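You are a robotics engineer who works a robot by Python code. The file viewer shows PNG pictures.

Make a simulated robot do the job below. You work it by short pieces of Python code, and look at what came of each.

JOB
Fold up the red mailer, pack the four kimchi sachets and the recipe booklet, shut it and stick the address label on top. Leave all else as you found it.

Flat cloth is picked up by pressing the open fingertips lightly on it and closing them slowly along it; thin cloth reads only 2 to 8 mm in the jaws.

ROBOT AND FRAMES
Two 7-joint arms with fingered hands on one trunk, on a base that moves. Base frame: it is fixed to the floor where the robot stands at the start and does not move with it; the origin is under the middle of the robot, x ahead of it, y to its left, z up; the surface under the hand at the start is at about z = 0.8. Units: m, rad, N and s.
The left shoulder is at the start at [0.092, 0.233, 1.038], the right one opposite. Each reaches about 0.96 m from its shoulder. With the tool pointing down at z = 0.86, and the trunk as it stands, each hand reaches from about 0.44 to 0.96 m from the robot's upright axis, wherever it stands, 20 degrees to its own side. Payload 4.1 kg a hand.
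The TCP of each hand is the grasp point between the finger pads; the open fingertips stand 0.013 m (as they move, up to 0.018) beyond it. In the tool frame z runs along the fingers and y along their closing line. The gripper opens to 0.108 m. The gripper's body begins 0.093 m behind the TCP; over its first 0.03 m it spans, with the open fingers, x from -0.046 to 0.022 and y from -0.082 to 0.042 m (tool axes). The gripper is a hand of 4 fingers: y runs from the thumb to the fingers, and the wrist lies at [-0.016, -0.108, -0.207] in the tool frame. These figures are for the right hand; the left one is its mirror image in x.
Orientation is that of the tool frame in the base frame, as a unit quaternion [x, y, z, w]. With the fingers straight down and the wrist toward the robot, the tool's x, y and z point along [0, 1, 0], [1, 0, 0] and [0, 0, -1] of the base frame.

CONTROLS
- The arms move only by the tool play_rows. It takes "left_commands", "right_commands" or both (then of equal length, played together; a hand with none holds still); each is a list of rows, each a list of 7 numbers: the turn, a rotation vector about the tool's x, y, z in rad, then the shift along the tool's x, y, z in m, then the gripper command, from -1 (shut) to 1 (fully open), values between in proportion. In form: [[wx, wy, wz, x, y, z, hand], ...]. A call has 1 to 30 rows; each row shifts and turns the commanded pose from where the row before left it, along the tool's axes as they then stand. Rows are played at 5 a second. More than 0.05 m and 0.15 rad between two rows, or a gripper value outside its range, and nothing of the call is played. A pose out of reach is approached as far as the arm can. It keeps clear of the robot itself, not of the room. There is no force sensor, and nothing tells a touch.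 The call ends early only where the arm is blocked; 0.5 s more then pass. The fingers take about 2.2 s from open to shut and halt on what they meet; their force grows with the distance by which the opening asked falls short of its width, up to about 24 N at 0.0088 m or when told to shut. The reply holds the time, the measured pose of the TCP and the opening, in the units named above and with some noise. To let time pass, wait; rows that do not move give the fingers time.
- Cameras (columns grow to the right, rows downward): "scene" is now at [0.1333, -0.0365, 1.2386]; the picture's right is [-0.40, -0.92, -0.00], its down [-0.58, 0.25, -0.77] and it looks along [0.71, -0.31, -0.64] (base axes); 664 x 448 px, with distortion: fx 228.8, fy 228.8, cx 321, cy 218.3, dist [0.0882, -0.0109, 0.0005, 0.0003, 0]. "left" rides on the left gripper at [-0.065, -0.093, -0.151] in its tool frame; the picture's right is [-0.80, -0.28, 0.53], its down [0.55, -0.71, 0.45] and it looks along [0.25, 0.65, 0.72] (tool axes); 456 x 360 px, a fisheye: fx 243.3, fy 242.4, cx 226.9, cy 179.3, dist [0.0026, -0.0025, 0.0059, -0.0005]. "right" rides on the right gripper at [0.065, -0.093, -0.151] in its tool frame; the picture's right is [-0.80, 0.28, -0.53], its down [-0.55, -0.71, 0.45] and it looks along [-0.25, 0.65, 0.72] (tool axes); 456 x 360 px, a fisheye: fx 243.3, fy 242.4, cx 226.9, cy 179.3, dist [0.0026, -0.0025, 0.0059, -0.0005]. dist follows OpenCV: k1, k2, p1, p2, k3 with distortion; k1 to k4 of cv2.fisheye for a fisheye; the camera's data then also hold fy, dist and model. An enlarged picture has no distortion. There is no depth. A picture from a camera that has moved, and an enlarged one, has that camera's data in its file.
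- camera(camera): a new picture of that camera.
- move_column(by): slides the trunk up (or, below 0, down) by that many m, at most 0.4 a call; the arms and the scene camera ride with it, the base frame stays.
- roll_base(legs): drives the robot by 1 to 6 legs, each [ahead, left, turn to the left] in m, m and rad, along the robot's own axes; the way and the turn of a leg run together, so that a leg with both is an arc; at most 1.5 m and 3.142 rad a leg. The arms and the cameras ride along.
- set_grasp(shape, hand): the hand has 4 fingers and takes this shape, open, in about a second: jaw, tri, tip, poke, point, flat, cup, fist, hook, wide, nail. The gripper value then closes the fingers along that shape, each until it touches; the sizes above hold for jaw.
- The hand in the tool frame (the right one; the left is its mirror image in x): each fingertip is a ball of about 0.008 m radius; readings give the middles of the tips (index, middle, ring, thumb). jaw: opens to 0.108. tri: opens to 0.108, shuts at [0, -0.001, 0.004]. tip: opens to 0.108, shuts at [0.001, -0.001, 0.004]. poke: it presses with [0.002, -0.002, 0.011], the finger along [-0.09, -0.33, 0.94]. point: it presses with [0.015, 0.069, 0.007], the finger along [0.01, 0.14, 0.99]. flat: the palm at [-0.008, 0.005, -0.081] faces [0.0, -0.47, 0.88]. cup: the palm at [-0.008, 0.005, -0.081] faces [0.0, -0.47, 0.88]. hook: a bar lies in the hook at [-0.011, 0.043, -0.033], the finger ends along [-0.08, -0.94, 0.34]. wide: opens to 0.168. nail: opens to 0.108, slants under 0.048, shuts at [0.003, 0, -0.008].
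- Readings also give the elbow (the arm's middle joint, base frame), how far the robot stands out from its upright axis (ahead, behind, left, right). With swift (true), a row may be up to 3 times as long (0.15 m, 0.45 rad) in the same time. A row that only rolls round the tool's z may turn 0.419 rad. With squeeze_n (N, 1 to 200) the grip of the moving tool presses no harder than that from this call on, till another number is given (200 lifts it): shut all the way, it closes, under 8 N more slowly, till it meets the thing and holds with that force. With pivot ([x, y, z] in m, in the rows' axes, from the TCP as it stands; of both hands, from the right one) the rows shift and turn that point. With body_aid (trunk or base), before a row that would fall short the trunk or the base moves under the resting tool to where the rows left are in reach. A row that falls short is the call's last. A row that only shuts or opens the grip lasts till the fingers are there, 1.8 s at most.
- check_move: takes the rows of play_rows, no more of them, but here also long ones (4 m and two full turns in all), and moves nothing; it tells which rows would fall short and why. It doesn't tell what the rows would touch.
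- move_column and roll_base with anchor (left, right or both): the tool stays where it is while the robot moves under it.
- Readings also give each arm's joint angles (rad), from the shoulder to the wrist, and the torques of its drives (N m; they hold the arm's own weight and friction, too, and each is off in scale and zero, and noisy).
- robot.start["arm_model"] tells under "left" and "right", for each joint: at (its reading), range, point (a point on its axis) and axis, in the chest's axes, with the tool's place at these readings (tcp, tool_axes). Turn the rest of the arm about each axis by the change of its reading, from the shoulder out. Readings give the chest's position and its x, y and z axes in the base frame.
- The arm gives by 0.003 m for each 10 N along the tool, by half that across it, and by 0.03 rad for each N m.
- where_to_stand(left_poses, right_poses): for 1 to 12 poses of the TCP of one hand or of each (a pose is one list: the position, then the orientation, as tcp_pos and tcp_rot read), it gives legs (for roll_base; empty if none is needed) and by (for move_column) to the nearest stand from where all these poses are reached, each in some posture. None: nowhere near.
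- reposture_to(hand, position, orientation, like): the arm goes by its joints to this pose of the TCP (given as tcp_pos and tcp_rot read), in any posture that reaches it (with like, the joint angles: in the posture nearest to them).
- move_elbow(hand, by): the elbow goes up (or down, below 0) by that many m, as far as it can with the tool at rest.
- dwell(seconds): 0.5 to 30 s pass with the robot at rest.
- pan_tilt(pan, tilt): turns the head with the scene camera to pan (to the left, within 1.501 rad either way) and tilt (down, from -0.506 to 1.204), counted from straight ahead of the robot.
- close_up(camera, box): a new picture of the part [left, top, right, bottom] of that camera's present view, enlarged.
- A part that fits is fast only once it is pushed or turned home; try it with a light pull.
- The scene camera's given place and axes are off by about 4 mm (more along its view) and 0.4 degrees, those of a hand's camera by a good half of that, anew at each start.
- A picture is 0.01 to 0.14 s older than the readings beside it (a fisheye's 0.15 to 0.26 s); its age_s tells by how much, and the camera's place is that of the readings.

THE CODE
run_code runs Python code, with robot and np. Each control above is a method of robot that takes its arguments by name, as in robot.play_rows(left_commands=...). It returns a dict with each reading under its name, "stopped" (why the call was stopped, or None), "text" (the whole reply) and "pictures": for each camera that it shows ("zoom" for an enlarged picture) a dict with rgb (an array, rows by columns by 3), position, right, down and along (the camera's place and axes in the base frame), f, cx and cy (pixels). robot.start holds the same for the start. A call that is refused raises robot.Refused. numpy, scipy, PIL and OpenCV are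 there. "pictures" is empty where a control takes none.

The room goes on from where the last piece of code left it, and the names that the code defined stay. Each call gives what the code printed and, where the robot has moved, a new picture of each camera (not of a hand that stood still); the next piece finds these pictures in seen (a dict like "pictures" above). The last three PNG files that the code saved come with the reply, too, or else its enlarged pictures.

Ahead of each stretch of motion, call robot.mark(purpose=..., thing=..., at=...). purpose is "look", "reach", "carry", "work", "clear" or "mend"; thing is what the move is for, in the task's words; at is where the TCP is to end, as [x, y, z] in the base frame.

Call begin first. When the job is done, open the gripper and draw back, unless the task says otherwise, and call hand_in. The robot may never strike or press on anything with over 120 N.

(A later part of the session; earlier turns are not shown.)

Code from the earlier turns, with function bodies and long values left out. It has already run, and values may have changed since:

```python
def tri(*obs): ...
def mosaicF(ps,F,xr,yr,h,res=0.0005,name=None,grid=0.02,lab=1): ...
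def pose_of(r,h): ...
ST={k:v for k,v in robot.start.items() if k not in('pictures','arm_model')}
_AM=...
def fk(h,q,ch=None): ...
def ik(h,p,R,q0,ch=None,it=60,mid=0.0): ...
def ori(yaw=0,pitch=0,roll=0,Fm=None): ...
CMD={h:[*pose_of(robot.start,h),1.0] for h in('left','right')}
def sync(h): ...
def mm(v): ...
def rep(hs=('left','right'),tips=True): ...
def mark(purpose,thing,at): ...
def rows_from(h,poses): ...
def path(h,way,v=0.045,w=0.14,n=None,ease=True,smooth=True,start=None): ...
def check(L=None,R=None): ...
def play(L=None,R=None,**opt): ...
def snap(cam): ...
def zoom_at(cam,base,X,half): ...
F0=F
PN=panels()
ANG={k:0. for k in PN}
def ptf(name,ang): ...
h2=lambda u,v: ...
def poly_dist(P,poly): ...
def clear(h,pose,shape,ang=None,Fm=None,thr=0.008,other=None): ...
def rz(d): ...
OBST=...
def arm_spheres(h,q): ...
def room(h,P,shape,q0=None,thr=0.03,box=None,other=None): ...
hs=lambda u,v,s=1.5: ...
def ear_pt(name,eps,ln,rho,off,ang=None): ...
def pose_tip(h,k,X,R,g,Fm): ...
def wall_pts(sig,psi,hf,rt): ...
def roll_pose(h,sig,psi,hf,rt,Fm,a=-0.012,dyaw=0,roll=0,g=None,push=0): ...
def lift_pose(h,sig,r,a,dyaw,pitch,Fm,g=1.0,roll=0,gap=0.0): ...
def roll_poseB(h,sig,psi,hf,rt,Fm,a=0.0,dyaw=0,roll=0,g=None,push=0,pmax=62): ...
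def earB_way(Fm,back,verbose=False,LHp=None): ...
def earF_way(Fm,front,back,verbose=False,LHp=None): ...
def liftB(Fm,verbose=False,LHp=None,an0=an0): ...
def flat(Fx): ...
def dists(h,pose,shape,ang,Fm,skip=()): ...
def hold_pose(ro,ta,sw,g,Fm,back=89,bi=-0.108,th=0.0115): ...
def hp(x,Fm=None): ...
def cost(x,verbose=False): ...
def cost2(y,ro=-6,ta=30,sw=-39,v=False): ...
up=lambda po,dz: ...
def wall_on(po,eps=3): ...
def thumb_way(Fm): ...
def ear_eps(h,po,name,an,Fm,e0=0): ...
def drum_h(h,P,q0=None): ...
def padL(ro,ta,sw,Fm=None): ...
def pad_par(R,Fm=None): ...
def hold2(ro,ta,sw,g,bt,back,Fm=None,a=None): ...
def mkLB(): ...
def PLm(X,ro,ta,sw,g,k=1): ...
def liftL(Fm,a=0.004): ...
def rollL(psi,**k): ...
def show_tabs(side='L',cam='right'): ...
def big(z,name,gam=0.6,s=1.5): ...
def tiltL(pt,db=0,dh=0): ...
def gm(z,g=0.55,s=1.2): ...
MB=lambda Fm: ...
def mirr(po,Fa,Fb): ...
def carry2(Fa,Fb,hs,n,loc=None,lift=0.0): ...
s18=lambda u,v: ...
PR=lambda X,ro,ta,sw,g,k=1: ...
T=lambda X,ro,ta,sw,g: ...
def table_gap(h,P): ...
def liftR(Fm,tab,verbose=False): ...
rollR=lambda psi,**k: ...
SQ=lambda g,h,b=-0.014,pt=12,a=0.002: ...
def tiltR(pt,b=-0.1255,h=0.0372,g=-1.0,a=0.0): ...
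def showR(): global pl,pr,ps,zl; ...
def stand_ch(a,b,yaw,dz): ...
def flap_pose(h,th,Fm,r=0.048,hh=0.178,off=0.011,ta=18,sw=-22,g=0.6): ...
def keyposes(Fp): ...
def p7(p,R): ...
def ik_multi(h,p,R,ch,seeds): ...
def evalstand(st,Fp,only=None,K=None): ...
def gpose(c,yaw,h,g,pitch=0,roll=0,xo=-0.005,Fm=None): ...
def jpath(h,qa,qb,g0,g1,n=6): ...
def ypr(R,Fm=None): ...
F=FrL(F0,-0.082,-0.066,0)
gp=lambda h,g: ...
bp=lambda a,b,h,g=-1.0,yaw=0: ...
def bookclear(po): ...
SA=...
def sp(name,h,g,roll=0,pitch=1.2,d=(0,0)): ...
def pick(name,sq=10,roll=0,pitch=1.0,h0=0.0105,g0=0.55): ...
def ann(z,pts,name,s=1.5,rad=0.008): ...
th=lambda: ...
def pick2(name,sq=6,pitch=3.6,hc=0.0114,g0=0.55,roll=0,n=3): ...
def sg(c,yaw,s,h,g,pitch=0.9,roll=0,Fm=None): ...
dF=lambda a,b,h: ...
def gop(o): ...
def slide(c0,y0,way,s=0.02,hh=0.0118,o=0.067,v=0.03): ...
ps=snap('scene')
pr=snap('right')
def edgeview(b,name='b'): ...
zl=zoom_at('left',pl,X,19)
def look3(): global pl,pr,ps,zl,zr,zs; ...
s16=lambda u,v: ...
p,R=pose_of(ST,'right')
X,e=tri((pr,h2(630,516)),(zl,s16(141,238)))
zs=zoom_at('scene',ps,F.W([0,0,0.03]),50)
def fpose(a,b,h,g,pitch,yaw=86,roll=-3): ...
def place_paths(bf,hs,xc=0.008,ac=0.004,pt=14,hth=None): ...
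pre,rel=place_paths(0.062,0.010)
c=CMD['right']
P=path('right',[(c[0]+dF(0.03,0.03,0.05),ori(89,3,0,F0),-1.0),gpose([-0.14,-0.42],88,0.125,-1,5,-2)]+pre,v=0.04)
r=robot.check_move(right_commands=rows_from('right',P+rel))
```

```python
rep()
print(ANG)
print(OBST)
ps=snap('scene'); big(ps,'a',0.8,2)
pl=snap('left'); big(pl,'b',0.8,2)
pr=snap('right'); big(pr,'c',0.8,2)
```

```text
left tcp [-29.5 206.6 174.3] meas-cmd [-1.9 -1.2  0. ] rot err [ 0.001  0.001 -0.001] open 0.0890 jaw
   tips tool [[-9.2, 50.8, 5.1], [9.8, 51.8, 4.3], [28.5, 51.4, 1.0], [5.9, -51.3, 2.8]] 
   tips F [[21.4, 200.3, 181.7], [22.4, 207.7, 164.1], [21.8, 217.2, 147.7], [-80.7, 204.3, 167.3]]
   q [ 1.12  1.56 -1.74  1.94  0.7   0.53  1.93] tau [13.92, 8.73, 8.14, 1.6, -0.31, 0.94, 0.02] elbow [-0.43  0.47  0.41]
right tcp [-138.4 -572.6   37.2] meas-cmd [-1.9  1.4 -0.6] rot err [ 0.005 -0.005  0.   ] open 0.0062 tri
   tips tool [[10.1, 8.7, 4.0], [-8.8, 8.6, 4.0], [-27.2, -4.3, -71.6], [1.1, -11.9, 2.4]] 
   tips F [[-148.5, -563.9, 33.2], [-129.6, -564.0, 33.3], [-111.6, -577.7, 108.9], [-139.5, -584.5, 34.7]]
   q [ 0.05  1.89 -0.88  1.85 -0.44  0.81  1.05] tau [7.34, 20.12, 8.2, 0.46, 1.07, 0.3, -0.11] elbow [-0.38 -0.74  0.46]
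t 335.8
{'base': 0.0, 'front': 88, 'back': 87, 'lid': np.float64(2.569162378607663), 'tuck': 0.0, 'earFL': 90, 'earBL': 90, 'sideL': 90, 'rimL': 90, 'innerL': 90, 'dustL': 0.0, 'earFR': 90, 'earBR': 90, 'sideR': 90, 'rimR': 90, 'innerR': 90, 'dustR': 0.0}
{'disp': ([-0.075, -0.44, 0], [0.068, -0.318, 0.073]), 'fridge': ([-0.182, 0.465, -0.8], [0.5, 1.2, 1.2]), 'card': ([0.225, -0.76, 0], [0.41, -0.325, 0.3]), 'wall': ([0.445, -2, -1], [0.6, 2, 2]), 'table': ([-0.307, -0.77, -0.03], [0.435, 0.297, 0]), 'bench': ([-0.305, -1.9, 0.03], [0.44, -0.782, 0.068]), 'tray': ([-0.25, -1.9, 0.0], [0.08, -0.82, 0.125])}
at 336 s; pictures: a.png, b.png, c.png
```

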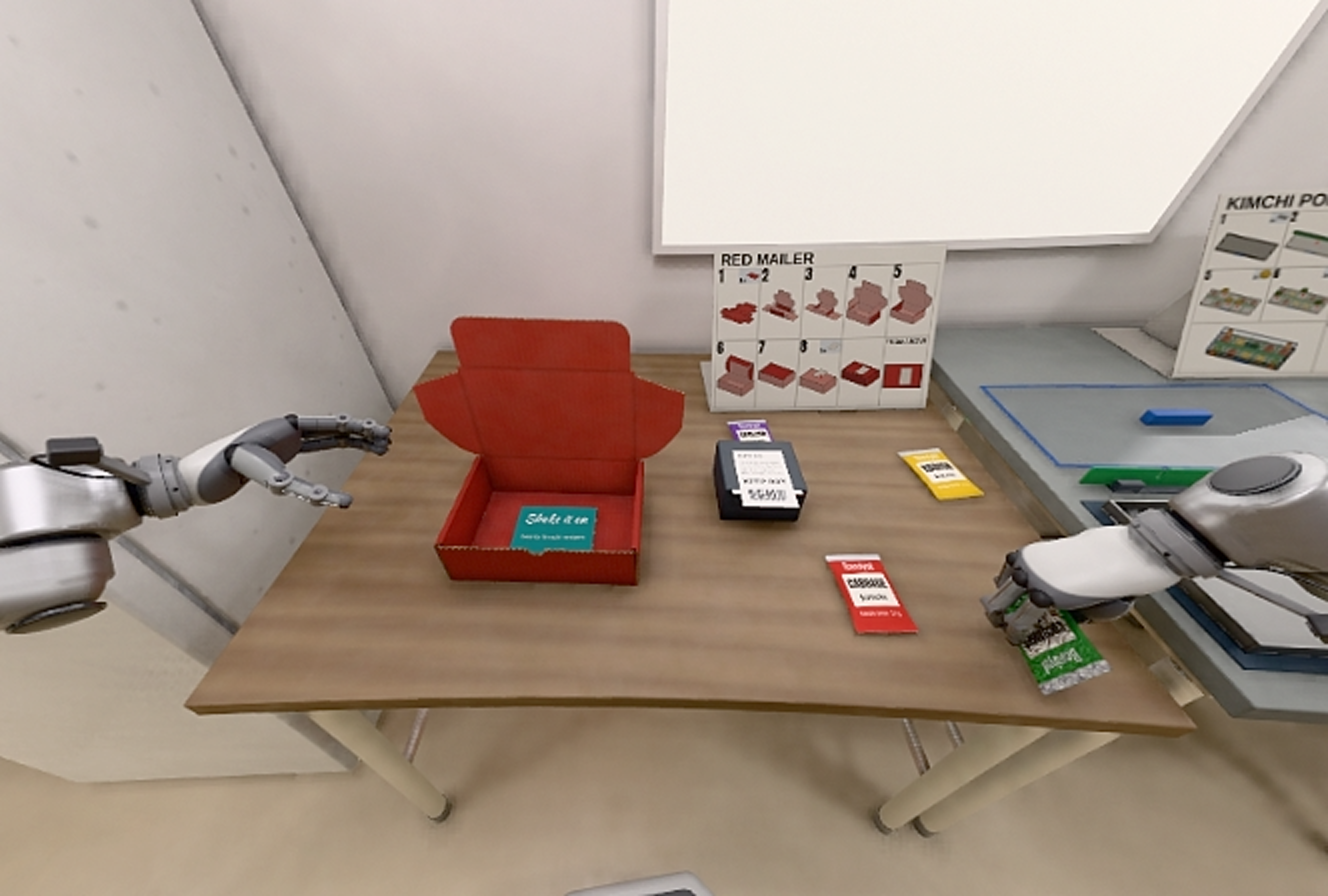

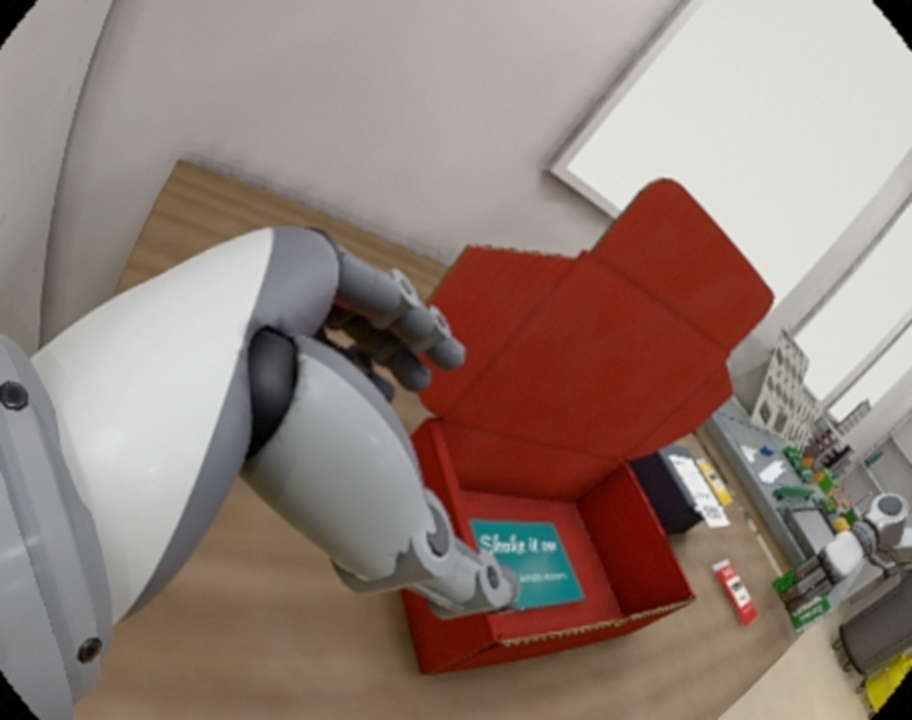

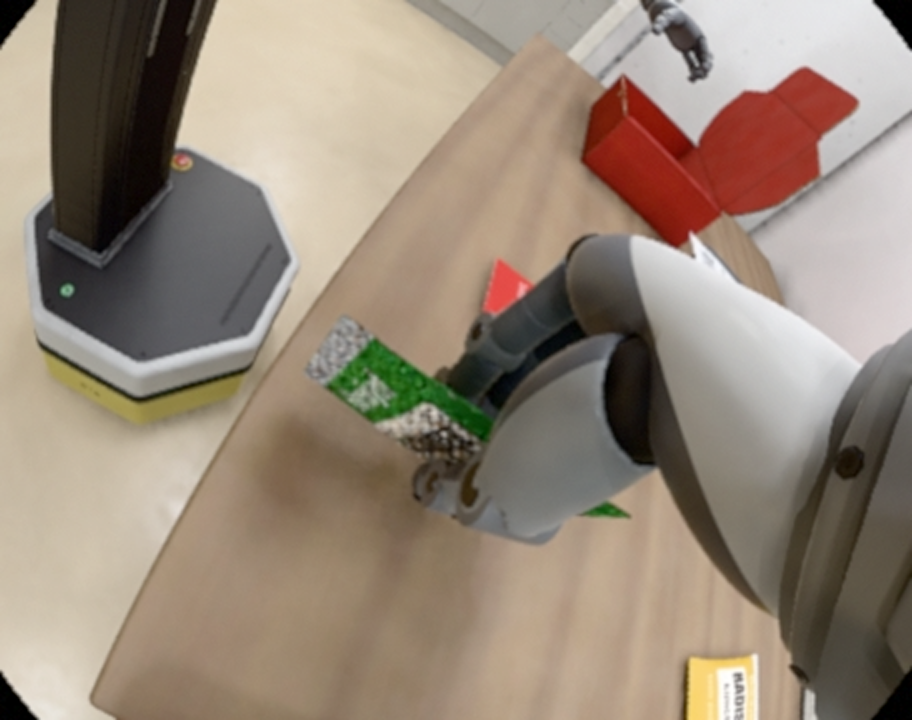

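```python
def place_paths(bf,hs,xc=0.008,ac=0.004,pt=14,hth=None,yaw=86,roll=-3,gend=0.5):
    a=ac+xc; hf=hs+0.0135; hth=hth or hf
    fp=lambda a,b,h,g,p: fpose(a,b,h,g,p,yaw,roll)
    pre=[fp(a-0.03,-0.13,0.125,-0.9,8),fp(a-0.006,bf-0.035,0.112,-0.9,pt),fp(a,bf-0.004,0.07,-0.9,pt),fp(a,bf,hf+0.012,-0.9,pt),fp(a,bf,hf,-0.9,pt)]
    pre=[(p_,R_,-1.0) for p_,R_,_ in pre]
    gs=np.linspace(-0.9,gend,9)[1:]; rel=[]
    for g in gs:
        u=(g+0.9)/(gend+0.9); span=0.017+0.105*(g+1)/2; ht=hf-0.004*(1-u)+(hth-hf)*u
        rel.append(fp(a,bf,hf,g,min(pt,np.degrees(np.arcsin(np.clip((hf-ht+0.0013)/span,-1,1))))))
    return pre,rel
for yaw in (86,78,70,62):
  for roll in (-3,-10,-16):
    pre,rel=place_paths(0.062,0.010,yaw=yaw,roll=roll)
    P=path('right',pre,v=0.045)
    print(yaw,roll,end=' '); room('right',P+rel,'jaw',box={})
    print('    ',clear('right',rel[-1],'jaw',thr=0.01),clear('right',pre[-1],'jaw',thr=0.01))
```

```text
86 -3 right rows 25 ik err 0.0001 q [ 1.2   0.54 -1.25  1.42 -1.66  0.81  2.78] {'tuck': (-0.023, 'drum', 23), 'dustR': (-0.03, 'drum', 21), 'lid': (-0.03, 'drum', 22), 'table': (0.026, 'thumb', 16)}
     [] ['thumbtip-base 8']
86 -10 right rows 25 ik err 0.0001 q [ 1.19  0.55 -1.23  1.51 -1.86  0.82  2.9 ] {'lid': (-0.01, 'drum', 15), 'tuck': (-0.007, 'drum', 21), 'dustR': (-0.011, 'drum', 15), 'table': (0.025, 'thumb', 16)}
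     [] ['thumbtip-base 8']
86 -16 right rows 25 ik err 0.0001 q [ 1.15  0.54 -1.17  1.58 -2.06  0.87  2.97] {'lid': (0.006, 'drum', 15), 'tuck': (0.009, 'drum', 14), 'dustR': (0.006, 'drum', 15), 'table': (0.025, 'thumb', 16)}
     ['indextip-base 10'] ['thumbtip-base 7']
78 -3 right rows 25 ik err 0.0002 q [ 1.01  0.46 -0.95  1.5  -2.    1.05  2.97] {'lid': (-0.011, 'drum', 18), 'tuck': (-0.008, 'drum', 21), 'dustR': (-0.01, 'drum', 17), 'table': (0.026, 'thumb', 16)}
     [] ['thumbtip-base 8']
78 -10 right rows 25 ik err 0.0002 q [ 0.94  0.42 -0.86  1.59 -2.2   1.14  2.97] {'lid': (0.012, 'drum', 17), 'dustR': (0.013, 'drum', 17), 'table': (0.025, 'thumb', 16), 'tuck': (0.014, 'drum', 20)}
     [] ['thumbtip-base 8']
78 -16 right rows 25 ik err 0.0001 q [ 0.9   0.39 -0.82  1.66 -2.35  1.19  2.97] {'table': (0.025, 'thumb', 16)}
     ['indextip-base 10'] ['thumbtip-base 7']
70 -3 right rows 25 ik err 0.0002 q [ 0.77  0.26 -0.59  1.59 -2.36  1.35  2.96] {'table': (0.02, 'elbow', 16), 'lid': (0.013, 'drum', 19), 'dustR': (0.014, 'drum', 20)}
     [] ['thumbtip-base 8']
70 -10 right rows 25 ik err 0.0002 q [ 0.77  0.25 -0.62  1.67 -2.48  1.37  2.97] {'table': (0.022, 'elbow', 16)}
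     [] ['thumbtip-base 8']
70 -16 right rows 25 ik err 0.0002 q [ 0.76  0.24 -0.64  1.72 -2.59  1.39  2.97] {'table': (0.023, 'elbow', 16)}
     ['indextip-base 10'] ['thumbtip-base 7']
62 -3 right rows 25 ik err 0.0002 q [ 0.66  0.1  -0.43  1.67 -2.61  1.5   2.97] {'table': (-0.014, 'elbow', 16)}
     [] ['thumbtip-base 8']
62 -10 right rows 25 ik err 0.0001 q [ 0.66  0.11 -0.48  1.73 -2.72  1.51  2.97] {'table': (-0.011, 'elbow', 16)}
     [] ['thumbtip-base 8']
62 -16 right rows 25 ik err 0.0002 q [ 0.66  0.11 -0.53  1.77 -2.81  1.51  2.97] {'table': (-0.007, 'elbow', 16)}
     ['indextip-base 10'] ['thumbtip-base 7']
at 336 s; pictures: none, as the robot has not moved
```

```python
print(_AM['right']['rg'])
def family(h,pose,q0,n=40,step=0.06):
    p,R,g=pose; q,e,_=ik(h,p,R,q0); out=[q]
    for sgn in (1,-1):
        qq=q.copy(); prev=None; seq=[]
        for i in range(n):
            p1,R1,P_,A=fk(h,qq,None); J=np.r_[np.cross(A,p1-P_).T,0.3*A.T]; nv=np.linalg.svd(J)[2][-1]
            if prev is None: nv=nv*np.sign(nv[2])*sgn
            else: nv=nv*np.sign(nv@prev)
            prev=nv; q2,e,_=ik(h,p,R,qq+step*nv)
            if e>1e-3 or np.linalg.norm(q2-qq)<0.2*step: break
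            qq=q2; seq.append(qq)
        out=out+seq if sgn==1 else seq[::-1]+out
    return out
def boxclr(h,q,ang=None):
    C,r,tag=arm_spheres(h,q); Xb=F.L(C); best=(9,'','')
    for k,(par,o,ax,poly) in PN.items():
        Rk,t=ptf(k,{**ANG,**(ang or {})}); Y=(Xb-t)@Rk; d=np.hypot(poly_dist(Y[:,:2],poly),Y[:,2])-r; i=d.argmin()
        if d[i]<best[0]: best=(round(float(d[i]),3),tag[i],k)
    return best
for yaw,roll in ((86,-3),(78,-12),(72,-10),(65,-10)):
    pre,rel=place_paths(0.062,0.010,yaw=yaw,roll=roll)
    P=path('right',pre,v=0.045); q=room('right',P+rel,'jaw',box={})
    print(yaw,roll)
    for qq in family('right',rel[-1],q,step=0.1)[::3]:
        C,r,tag=arm_spheres('right',qq); p1,R1,P_,A=fk('right',qq,None)
        print('   ',qq.round(2),boxclr('right',qq),'elbow',F.L(P_[3]).round(2))
```

```text
[[-1.1519  2.9671]
 [-0.4014  2.5656]
 [-2.5656  2.5656]
 [ 0.0349  2.5133]
 [-2.8623  2.8623]
 [-2.0071  2.0071]
 [-3.002   3.002 ]]
right rows 25 ik err 0.0001 q [ 1.2   0.54 -1.25  1.42 -1.66  0.81  2.78] {'tuck': (-0.023, 'drum', 23), 'dustR': (-0.03, 'drum', 21), 'lid': (-0.03, 'drum', 22), 'table': (0.026, 'thumb', 16)}
86 -3
    [ 1.69  0.55 -2.05  1.8   0.92 -0.21  0.76] (0.026, 'wrist', 'lid') elbow [-0.06 -0.37  0.43]
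    [ 1.73  0.53 -2.13  1.77  0.75 -0.13  0.97] (0.026, 'wrist', 'lid') elbow [-0.06 -0.36  0.44]
    [ 1.75  0.52 -2.18  1.74  0.55 -0.07  1.18] (0.026, 'wrist', 'lid') elbow [-0.06 -0.35  0.45]
    [ 1.76  0.51 -2.21  1.7   0.35 -0.02  1.39] (0.026, 'wrist', 'lid') elbow [-0.06 -0.35  0.45]
    [ 1.76  0.51 -2.22  1.66  0.14  0.02  1.59] (0.026, 'wrist', 'lid') elbow [-0.06 -0.35  0.45]
    [ 1.75  0.51 -2.21  1.61 -0.07  0.06  1.8 ] (0.017, 'drum', 'dustR') elbow [-0.06 -0.35  0.45]
    [ 1.73  0.51 -2.19  1.57 -0.28  0.1   2.  ] (0.005, 'drum', 'dustR') elbow [-0.06 -0.35  0.44]
    [ 1.71  0.52 -2.14  1.53 -0.49  0.15  2.19] (-0.006, 'drum', 'dustR') elbow [-0.06 -0.36  0.43]
    [ 1.68  0.53 -2.07  1.49 -0.71  0.21  2.37] (-0.015, 'drum', 'dustR') elbow [-0.05 -0.36  0.42]
    [ 1.63  0.55 -1.98  1.46 -0.92  0.28  2.53] (-0.022, 'drum', 'dustR') elbow [-0.05 -0.37  0.41]
    [ 1.56  0.56 -1.85  1.44 -1.13  0.38  2.66] (-0.026, 'drum', 'dustR') elbow [-0.05 -0.39  0.39]
    [ 1.46  0.58 -1.69  1.43 -1.31  0.49  2.74] (-0.029, 'drum', 'dustR') elbow [-0.05 -0.4   0.36]
    [ 1.36  0.58 -1.5   1.42 -1.47  0.63  2.78] (-0.03, 'drum', 'lid') elbow [-0.06 -0.41  0.32]
    [ 1.24  0.56 -1.32  1.42 -1.61  0.77  2.79] (-0.03, 'drum', 'lid') elbow [-0.07 -0.42  0.28]
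    [ 1.12  0.51 -1.12  1.42 -1.75  0.91  2.77] (-0.029, 'drum', 'dustR') elbow [-0.08 -0.42  0.24]
    [ 1.01  0.45 -0.94  1.42 -1.87  1.05  2.73] (-0.028, 'drum', 'dustR') elbow [-0.1  -0.41  0.2 ]
    [ 0.91  0.37 -0.75  1.43 -2.    1.19  2.67] (-0.027, 'drum', 'dustR') elbow [-0.12 -0.4   0.16]
    [ 0.82  0.27 -0.58  1.44 -2.13  1.33  2.59] (-0.024, 'drum', 'dustR') elbow [-0.14 -0.38  0.12]
    [ 0.74  0.16 -0.41  1.45 -2.27  1.45  2.5 ] (-0.021, 'drum', 'dustR') elbow [-0.17 -0.35  0.1 ]
    [ 0.69  0.03 -0.25  1.47 -2.42  1.56  2.39] (-0.016, 'drum', 'dustR') elbow [-0.19 -0.31  0.08]
    [ 0.64 -0.09 -0.1   1.49 -2.57  1.66  2.27] (-0.011, 'drum', 'dustR') elbow [-0.22 -0.28  0.07]
    [ 0.61 -0.22  0.05  1.52 -2.73  1.74  2.14] (-0.004, 'drum', 'dustR') elbow [-0.25 -0.24  0.06]
right rows 25 ik err 0.0002 q [ 0.93  0.41 -0.84  1.61 -2.26  1.16  2.97] {'table': (0.025, 'thumb', 16)}
78 -12
    [ 0.93  0.41 -0.84  1.61 -2.26  1.16  2.97] (0.024, 'drum', 'tuck') elbow [-0.11 -0.41  0.17]
    [ 0.81  0.31 -0.67  1.62 -2.35  1.28  2.85] (0.026, 'drum', 'dustR') elbow [-0.14 -0.39  0.13]
    [ 0.72  0.2  -0.52  1.63 -2.46  1.39  2.71] (0.029, 'drum', 'lid') elbow [-0.17 -0.36  0.09]
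    [ 0.63  0.07 -0.37  1.65 -2.58  1.49  2.57] (0.034, 'drum', 'dustR') elbow [-0.21 -0.33  0.06]
    [ 0.57 -0.07 -0.23  1.67 -2.71  1.57  2.42] (0.04, 'drum', 'dustR') elbow [-0.24 -0.29  0.05]
    [ 0.52 -0.19 -0.11  1.69 -2.83  1.62  2.28] (0.033, 'fore', 'sideR') elbow [-0.27 -0.26  0.04]
right rows 25 ik err 0.0002 q [ 0.8   0.29 -0.66  1.65 -2.42  1.32  2.97] {'table': (0.025, 'thumb', 16)}
72 -10
    [ 0.8   0.29 -0.66  1.65 -2.42  1.32  2.97] (0.035, 'drum', 'dustR') elbow [-0.14 -0.39  0.12]
    [ 0.7   0.18 -0.51  1.66 -2.53  1.42  2.83] (0.038, 'drum', 'dustR') elbow [-0.18 -0.36  0.09]
    [ 0.62  0.05 -0.36  1.68 -2.65  1.51  2.68] (0.043, 'drum', 'dustR') elbow [-0.21 -0.33  0.06]
    [ 0.55 -0.09 -0.23  1.7  -2.78  1.58  2.52] (0.042, 'fore', 'rimR') elbow [-0.25 -0.29  0.04]
right rows 25 ik err 0.0002 q [ 0.69  0.16 -0.52  1.71 -2.63  1.46  2.97] {'table': (-0.001, 'elbow', 16)}
65 -10
    [ 0.69  0.16 -0.52  1.71 -2.63  1.46  2.97] (0.056, 'drum', 'tuck') elbow [-0.18 -0.35  0.08]
    [ 0.6   0.03 -0.38  1.73 -2.75  1.53  2.81] (0.053, 'fore', 'rimR') elbow [-0.22 -0.32  0.06]
at 336 s; pictures: none, as the robot has not moved
```

```python
pre,rel=place_paths(0.062,0.010,yaw=82,roll=-6)
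v1=fpose(-0.10,-0.38,0.115,-0.9,5,86,-2); v2=fpose(-0.025,-0.09,0.125,-0.9,10,82,-6)
way=[(v1[0],v1[1],-1.0),(v2[0],v2[1],-1.0)]
P=path('right',way,v=0.04)
room('right',P,'jaw',box={})
for pp_ in P[::3]+[P[-1]]: print(mm(F.L(pp_[0])),clear('right',pp_,'jaw',thr=0.02))
check(R=P)
```

```text
right rows 14 ik err 0.0000 q [ 1.09  0.94 -1.05  1.9  -1.68  0.79  2.92] {}
[-133.4 -555.3   49.4] []
[-114.  -451.5  104.3] []
[ -90.9 -343.9  120.8] []
[ -63.6 -232.9  125.2] []
[ -32.3 -118.5  127. ] []
[ -27.3 -101.   127. ] []
check: every row is in reach
right fingertips at the last pose, as now bent (base frame): [[0.541, -0.204, 0.923], [0.559, -0.209, 0.925], [0.562, -0.238, 0.998], [0.544, -0.227, 0.921]]
at 336 s; pictures: scene
```

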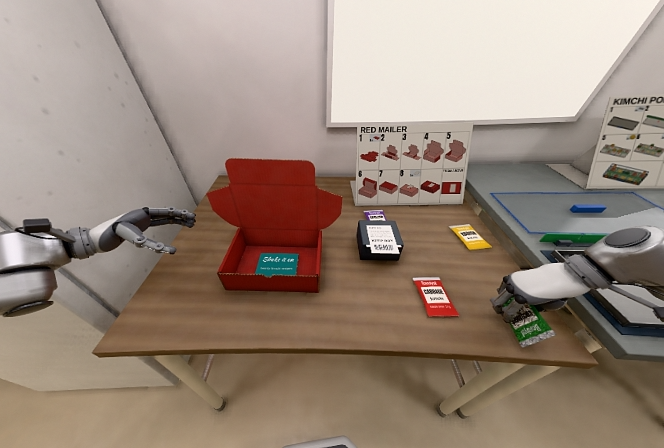

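```python
mark('carry','green kimchi sachet',pre[-1][0])
play(R=P); rep(('right',),tips=False); print(ST['right_opening'])
q=np.array(ST['right_joint angles'])
P2=path('right',pre[1:],v=0.04); room('right',P2+rel,'jaw',box={})
ps=snap('scene'); big(zoom_at('scene',ps,F.W([0,0,0.08]),110),'a',0.8,1.5)
```

```text
right tcp [-33.4 -99.1 126.4] meas-cmd [-6.1  1.9 -0.6] rot err [ 0.007 -0.003 -0.007] open 0.0063 tri
   q [ 1.09  0.95 -1.05  1.93 -1.71  0.8   2.95] tau [20.61, 8.0, 11.36, 3.13, 1.19, -1.13, -0.1] elbow [-0.11 -0.57  0.3 ]
t 339.2
0.0063
right rows 15 ik err 0.0002 q [ 1.18  0.55 -1.2   1.5  -1.85  0.85  2.97] {'tuck': (-0.01, 'drum', 12), 'lid': (-0.012, 'drum', 10), 'dustR': (-0.012, 'drum', 7), 'table': (0.026, 'thumb', 6)}
at 339 s; pictures: scene, right, a.png
```

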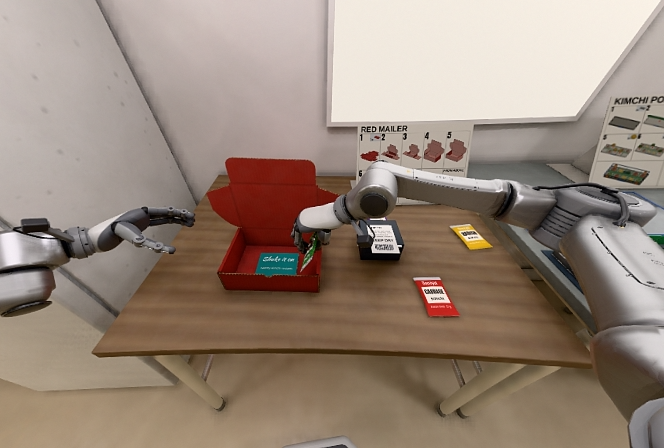

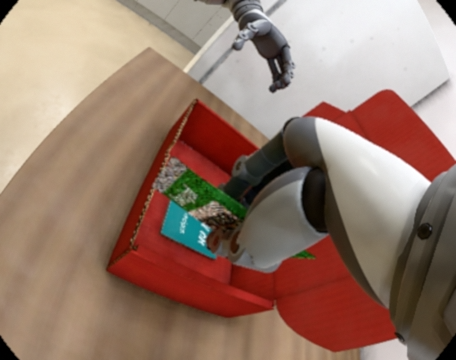

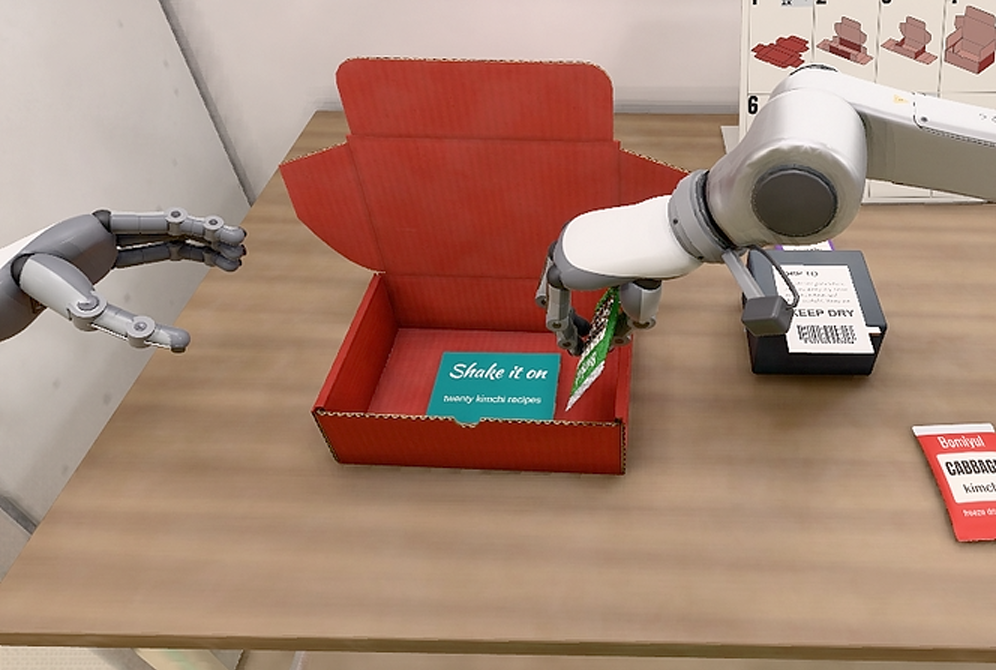

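```python
sync('right'); CMD['right'][2]=-1.0
for yaw,roll in ((78,-10),(76,-10),(78,-12),(80,-14)):
    pre,rel=place_paths(0.062,0.012,yaw=yaw,roll=roll,ac=0.002)
    P2=path('right',pre[1:],v=0.04); q=room('right',P2+rel,'jaw',box={}); print('   ',boxclr('right',q),clear('right',rel[-1],'jaw',thr=0.02))
# sachet corners in the tool frame
SC=np.array([[0.063,0.006,0.014],[-0.047,0.006,0.014],[0.063,-0.016,-0.056],[-0.047,-0.016,-0.056]])
pre,rel=place_paths(0.062,0.012,yaw=78,roll=-11,ac=0.002)
P2=path('right',pre[1:],v=0.04)
for p_,R_,g_ in P2: print(mm(F.L(p_+SC@R_.T)).tolist())
```

```text
right rows 15 ik err 0.0001 q [ 0.93  0.42 -0.84  1.6  -2.21  1.16  2.97] {'lid': (0.014, 'drum', 7), 'dustR': (0.014, 'drum', 5), 'table': (0.027, 'thumb', 6)}
    (0.018, 'drum', 'lid') ['indextip-base 13', 'indextip-table 16']
right rows 15 ik err 0.0002 q [ 0.88  0.37 -0.77  1.62 -2.29  1.23  2.97] {'table': (0.027, 'thumb', 6)}
    (0.025, 'drum', 'dustR') ['indextip-base 13', 'indextip-table 16']
right rows 15 ik err 0.0001 q [ 0.92  0.41 -0.83  1.63 -2.26  1.18  2.97] {'table': (0.027, 'thumb', 6)}
    (0.026, 'drum', 'tuck') ['indextip-base 13', 'indextip-table 16']
right rows 15 ik err 0.0001 q [ 0.96  0.44 -0.89  1.63 -2.24  1.13  2.97] {'table': (0.027, 'thumb', 6)}
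    (0.027, 'drum', 'lid') ['indextip-base 12', 'indextip-table 15']
[[-84.8, -58.7, 105.7], [23.2, -74.5, 119.2], [-97.6, -91.3, 170.2], [10.4, -107.1, 183.6]]
[[-71.8, -19.2, 101.8], [35.4, -37.4, 118.0], [-87.1, -52.7, 165.2], [20.1, -70.9, 181.5]]
[[-61.5, 14.8, 95.6], [44.9, -5.8, 114.5], [-79.2, -19.6, 157.9], [27.2, -40.1, 176.9]]
[[-54.1, 43.4, 86.2], [51.5, 21.0, 107.2], [-73.7, 8.5, 147.7], [31.9, -14.0, 168.7]]
[[-49.6, 66.2, 54.8], [56.0, 43.7, 75.8], [-69.2, 31.2, 116.2], [36.4, 8.7, 137.2]]
[[-49.4, 72.4, 19.1], [56.2, 49.9, 40.1], [-69.0, 37.4, 80.6], [36.6, 15.0, 101.6]]
[[-49.4, 72.5, 2.7], [56.2, 50.0, 23.7], [-69.0, 37.5, 64.2], [36.6, 15.0, 85.2]]
at 339 s; pictures: none, as the robot has not moved
```

```python
pre,rel=place_paths(0.062,0.013,yaw=78,roll=-11.5,ac=0.006)
P2=path('right',pre[1:],v=0.04); q=room('right',P2+rel,'jaw',box={}); print('   ',boxclr('right',q))
mark('carry','green kimchi sachet',pre[-1][0])
play(R=P2); rep(('right',),tips=True)
ps=snap('scene'); big(zoom_at('scene',ps,F.W([0,0,0.08]),90),'a',0.8,1.5)
pl=snap('left'); big(zoom_at('left',pl,F.W([0,0.03,0.03]),60),'b',0.8,1.5)
```

```text
right rows 15 ik err 0.0001 q [ 0.94  0.42 -0.84  1.61 -2.24  1.16  2.97] {'lid': (0.015, 'drum', 5), 'dustR': (0.015, 'drum', 5), 'table': (0.028, 'thumb', 6)}
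    (0.02, 'drum', 'tuck')
right tcp [13.2 51.1 27.7] meas-cmd [ 2.3 -0.   0. ] rot err [-0.007 -0.    -0.   ] open 0.0072 tri
   tips tool [[10.1, 8.7, 4.0], [-10.2, 9.3, 4.2], [-26.3, -4.4, -71.1], [0.8, -11.4, 2.5]] 
   tips F [[5.8, 62.3, 24.0], [25.4, 58.8, 28.0], [20.6, 27.1, 99.4], [11.3, 40.8, 22.4]]
   q [ 0.77  0.33 -0.7   1.58 -2.26  0.98  2.76] tau [21.21, 1.8, 8.61, 7.87, 1.2, -1.09, -0.02] elbow [-0.15 -0.4   0.11]
t 341.9
at 342 s; pictures: scene, right, a.png, b.png
```

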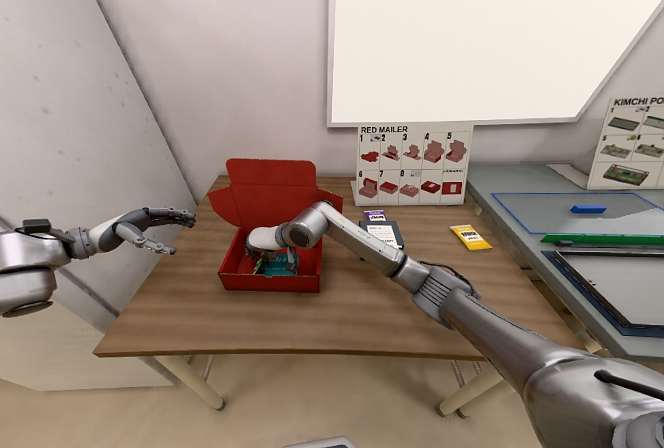

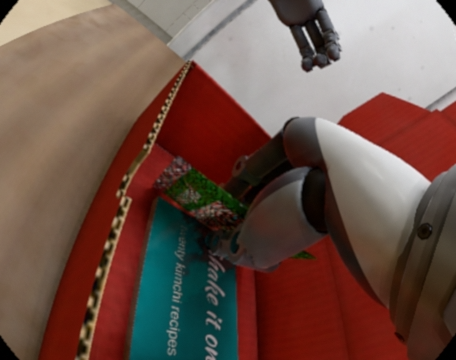

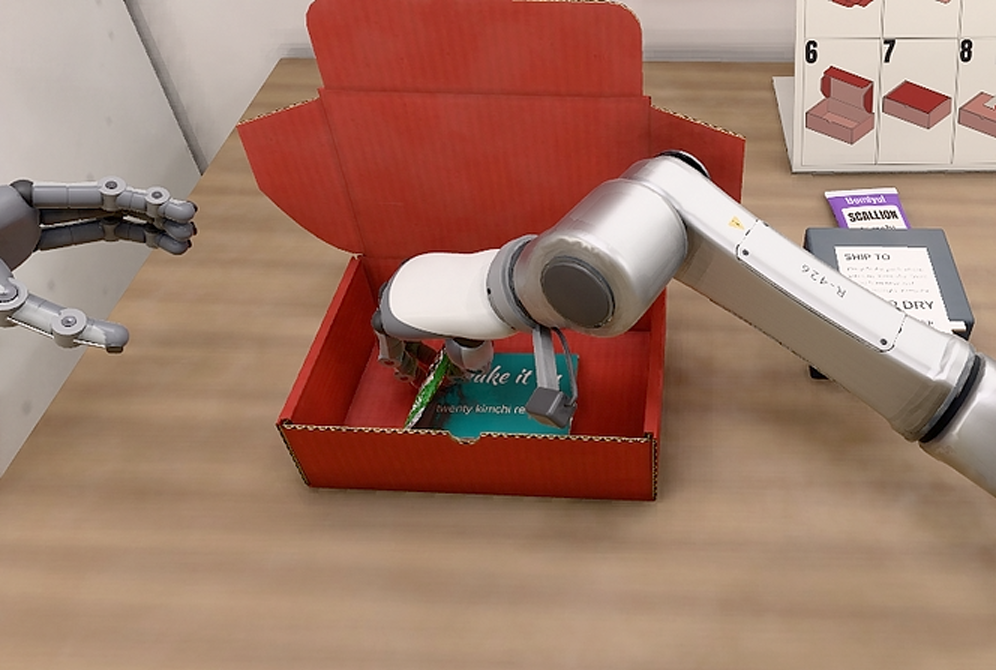

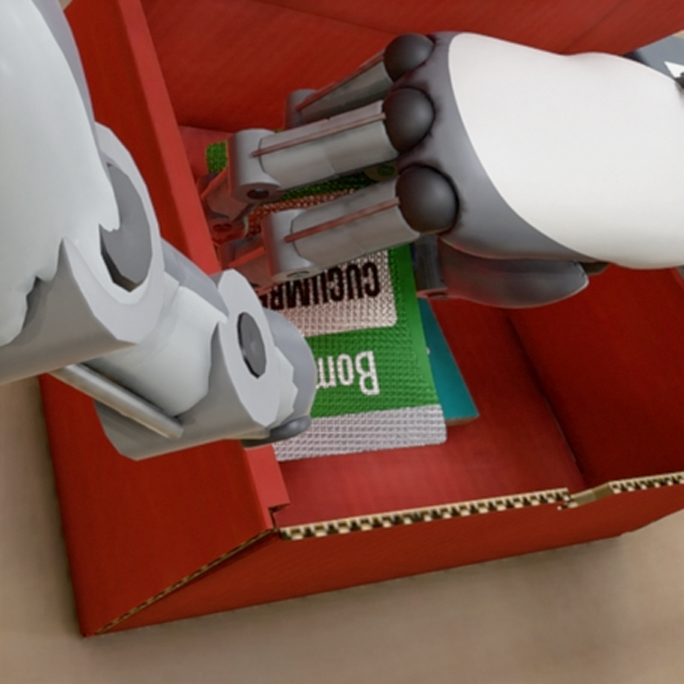

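```python
q=room('right',rel,'jaw',box={},thr=0.06); print(boxclr('right',q))
mark('clear','green kimchi sachet',rel[-1][0])
play(R=rel,squeeze_n=200); rep(('right',),tips=True)
pl=snap('left'); big(zoom_at('left',pl,F.W([0,0.03,0.03]),60),'b',0.8,1.5)
```

```text
right rows 8 ik err 0.0002 q [ 0.85  0.36 -0.73  1.62 -2.3   1.24  2.89] {'disp': (0.049, 'elbow', 0), 'table': (0.03, 'thumb', 0)}
(0.021, 'drum', 'lid')
right tcp [ 5.1 15.6 28.9] meas-cmd [ 2.3  0.5 -0.8] rot err [-0.012  0.002  0.003] open 0.0486 tri
   tips tool [[9.5, 32.9, 3.9], [-9.5, 33.4, 3.6], [-27.0, -6.8, -59.8], [-2.6, -33.2, 2.5]] 
   tips F [[3.6, 49.7, 24.0], [21.8, 46.3, 28.1], [17.7, 4.4, 92.7], [1.3, -17.4, 26.1]]
   q [ 0.85  0.36 -0.72  1.63 -2.31  1.24  2.89] tau [22.38, 1.61, 8.91, 6.65, 1.2, -0.91, -0.09] elbow [-0.13 -0.4   0.14]
t 344.0
at 344 s; pictures: scene, right, b.png
```

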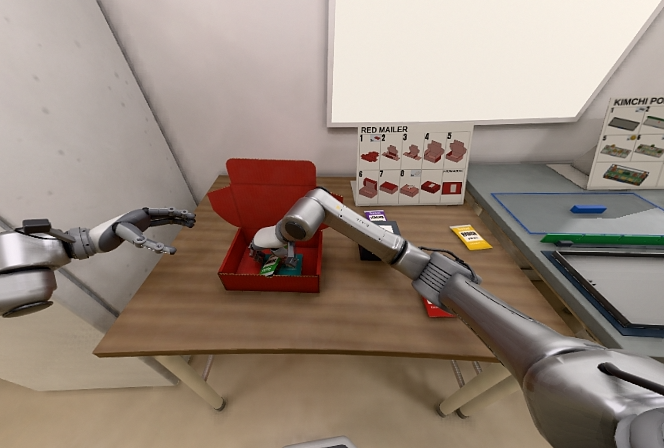

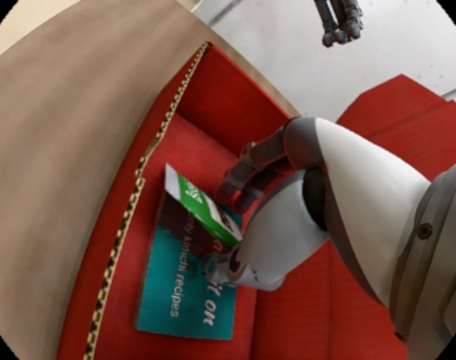

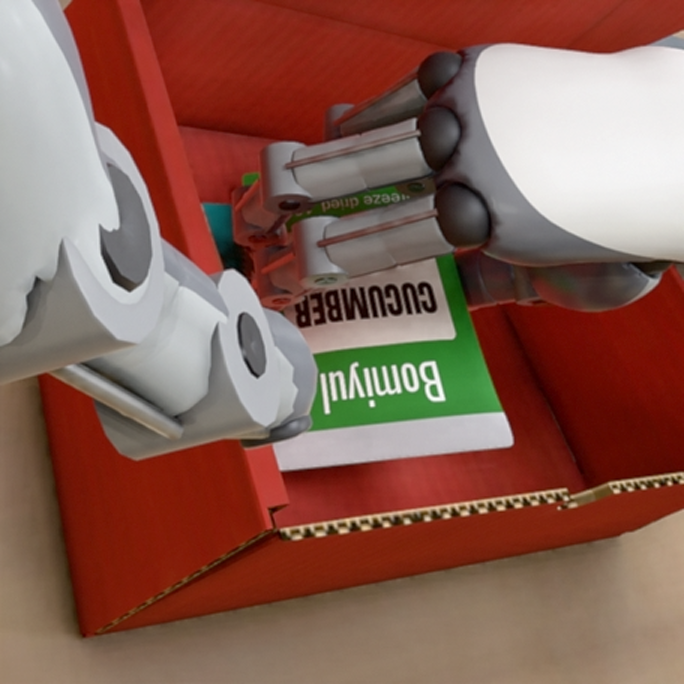

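```python
r=robot.camera(camera='right'); print([k for k in r]); print(r['text'][:900])
pr=snap('right'); big(pr,'a',0.7,2)
pl=snap('left'); big(zoom_at('left',pl,F.W([0,0.03,0.03]),60),'b',0.8,1.5)
ps=snap('scene'); big(zoom_at('scene',ps,F.W([0,0,0.04]),55),'c',0.7,1.5)
```

```text
['stopped', 'text', 'taken', 'pictures']
taken
at 344 s; pictures: a.png, b.png, c.png
```

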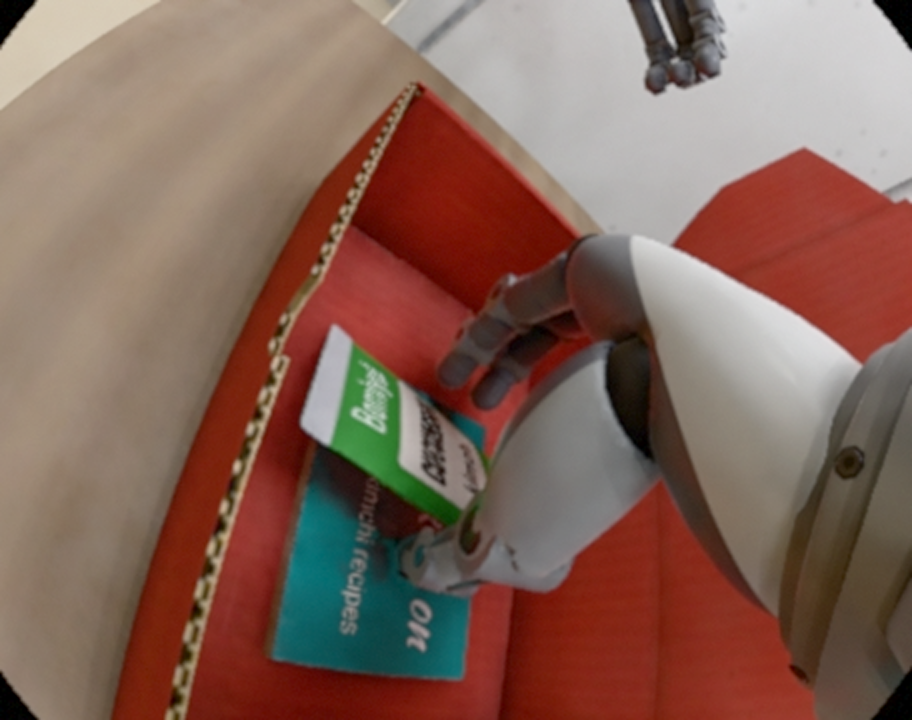

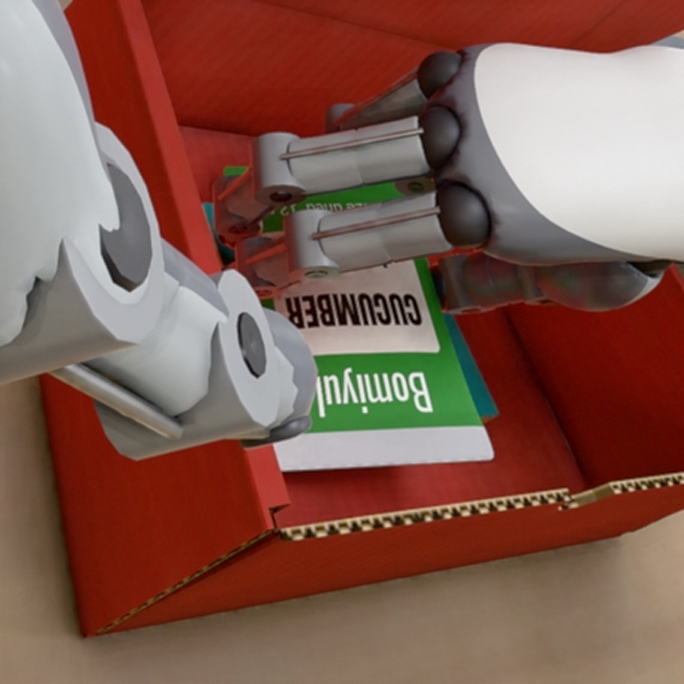

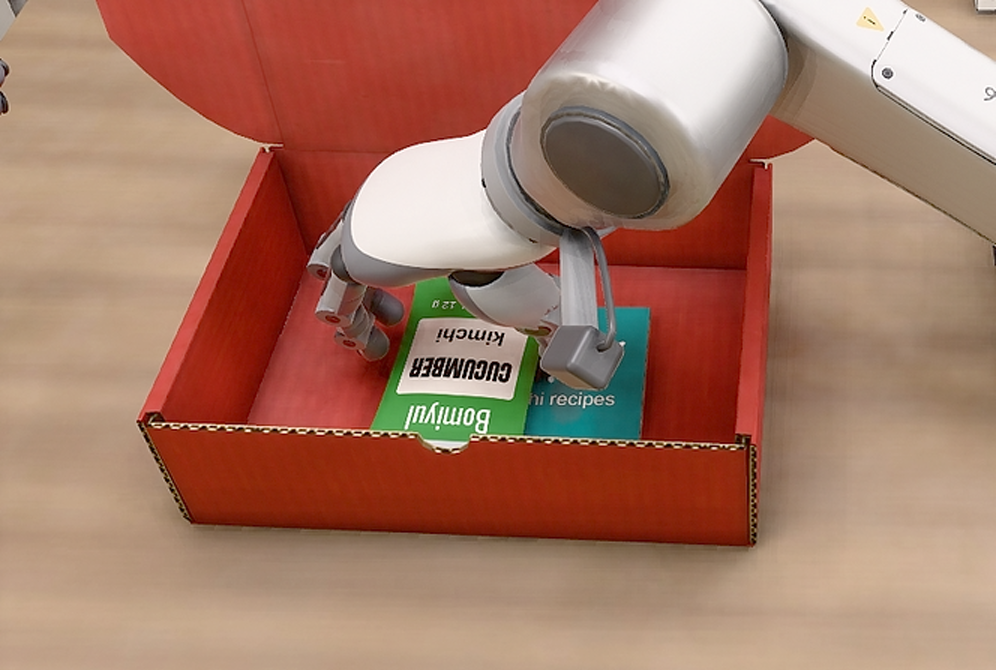

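```python
def fl(c,yaw,xf,hf,o,pitch=2.0,roll=0,s=0.0,Fm=None):
    "fingertips' middle xf to the left of the sachet's centre line, hf high; opening o"
    Fm=Fm or F0; u=np.array([np.cos(np.radians(yaw)),np.sin(np.radians(yaw))]); v=np.array([-u[1],u[0]])
    X=np.r_[np.array(c)+xf*v+s*u,hf]; R=ori(90+yaw,pitch,roll,Fm)
    return (Fm.W(X)-R@np.array([0.0,(o+0.0175)/2,0.004]),R,gop(o))
p0,R0,g0=CMD['right']
c,y=SA['red']; print(c,y)
w1=(p0+dF(-0.002,-0.012,0.002),R0,0.85); w2=(p0+dF(-0.004,-0.018,0.03),R0,0.85); w3=(p0+dF(-0.02,-0.04,0.10),R0,0.6)
w4=fpose(-0.075,-0.22,0.125,0.45,4,84,-4)
w5=fl(c,y,0.033,0.05,0.076)
Pa=path('right',[w1,w2],v=0.012,ease=False); Pb=path('right',[w3,w4,w5],v=0.045,start=Pa[-1])
room('right',Pa+Pb,'jaw',box={})
for pp_ in Pa+Pb: print(mm(F.L(pp_[0])),clear('right',pp_,'jaw',thr=0.015))
```

```text
[-0.16  -0.502] 4.4
right rows 18 ik err 0.0002 q [ 0.1   1.08 -0.04  1.76 -1.39  1.51  1.89] {}
[ 1.1  4.2 31.2] []
[ 0.   0.4 35.7] []
[-0.8 -2.  45.6] []
[-1.1 -2.9 59.7] []
[-5.7 -7.1 87. ] []
[-14.3 -19.8 126.3] []
[-24.2 -39.3 129.6] []
[-36.7 -70.5 129.4] []
[ -50.2 -110.2  128.9] []
[ -63.  -155.   128.3] []
[ -73.4 -201.1  127.4] []
[ -79.5 -245.1  126.3] []
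[ -80.5 -284.1  124.2] []
[ -80.4 -321.9  115.6] []
[ -80.  -359.3  101.2] []
[ -79.2 -396.5   82.7] []
[ -77.8 -433.3   61.9] []
[ -76.9 -449.8   52.4] []
at 344 s; pictures: none, as the robot has not moved
```

```python
mark('clear','green kimchi sachet',w2[0]); play(R=Pa)
mark('reach','red kimchi sachet',fl(c,y,0.033,0.011,0.076)[0]); play(R=Pb); rep(('right',))
ps=snap('scene'); big(zoom_at('scene',ps,F.W([0,0,0.04]),55),'a',0.7,1.3)
pr=snap('right'); big(pr,'b',0.7,2)
mosaicF([pr],F0,(-0.25,-0.07),(-0.58,-0.42),0.005,0.0002,'c',0.01)
```

```text
right tcp [ -76.7 -450.5   49.2] meas-cmd [ 0.2 -0.7 -3.2] rot err [-0.003 -0.005 -0.001] open 0.0749 tri
   tips tool [[8.9, 45.3, 3.9], [-10.1, 45.0, 4.8], [-27.1, -8.1, -58.1], [-5.0, -44.4, 3.0]] 
   tips F [[-89.1, -405.9, 47.0], [-70.2, -404.7, 46.2], [-49.2, -458.7, 107.1], [-68.3, -494.2, 44.5]]
   q [ 0.1   0.98  0.06  1.76 -1.48  1.62  1.9 ] tau [10.7, 15.68, 9.02, 5.45, 1.71, -0.47, -0.08] elbow [-0.34 -0.68  0.15]
t 349.3
at 349 s; pictures: scene, right, a.png, b.png, c.png
```

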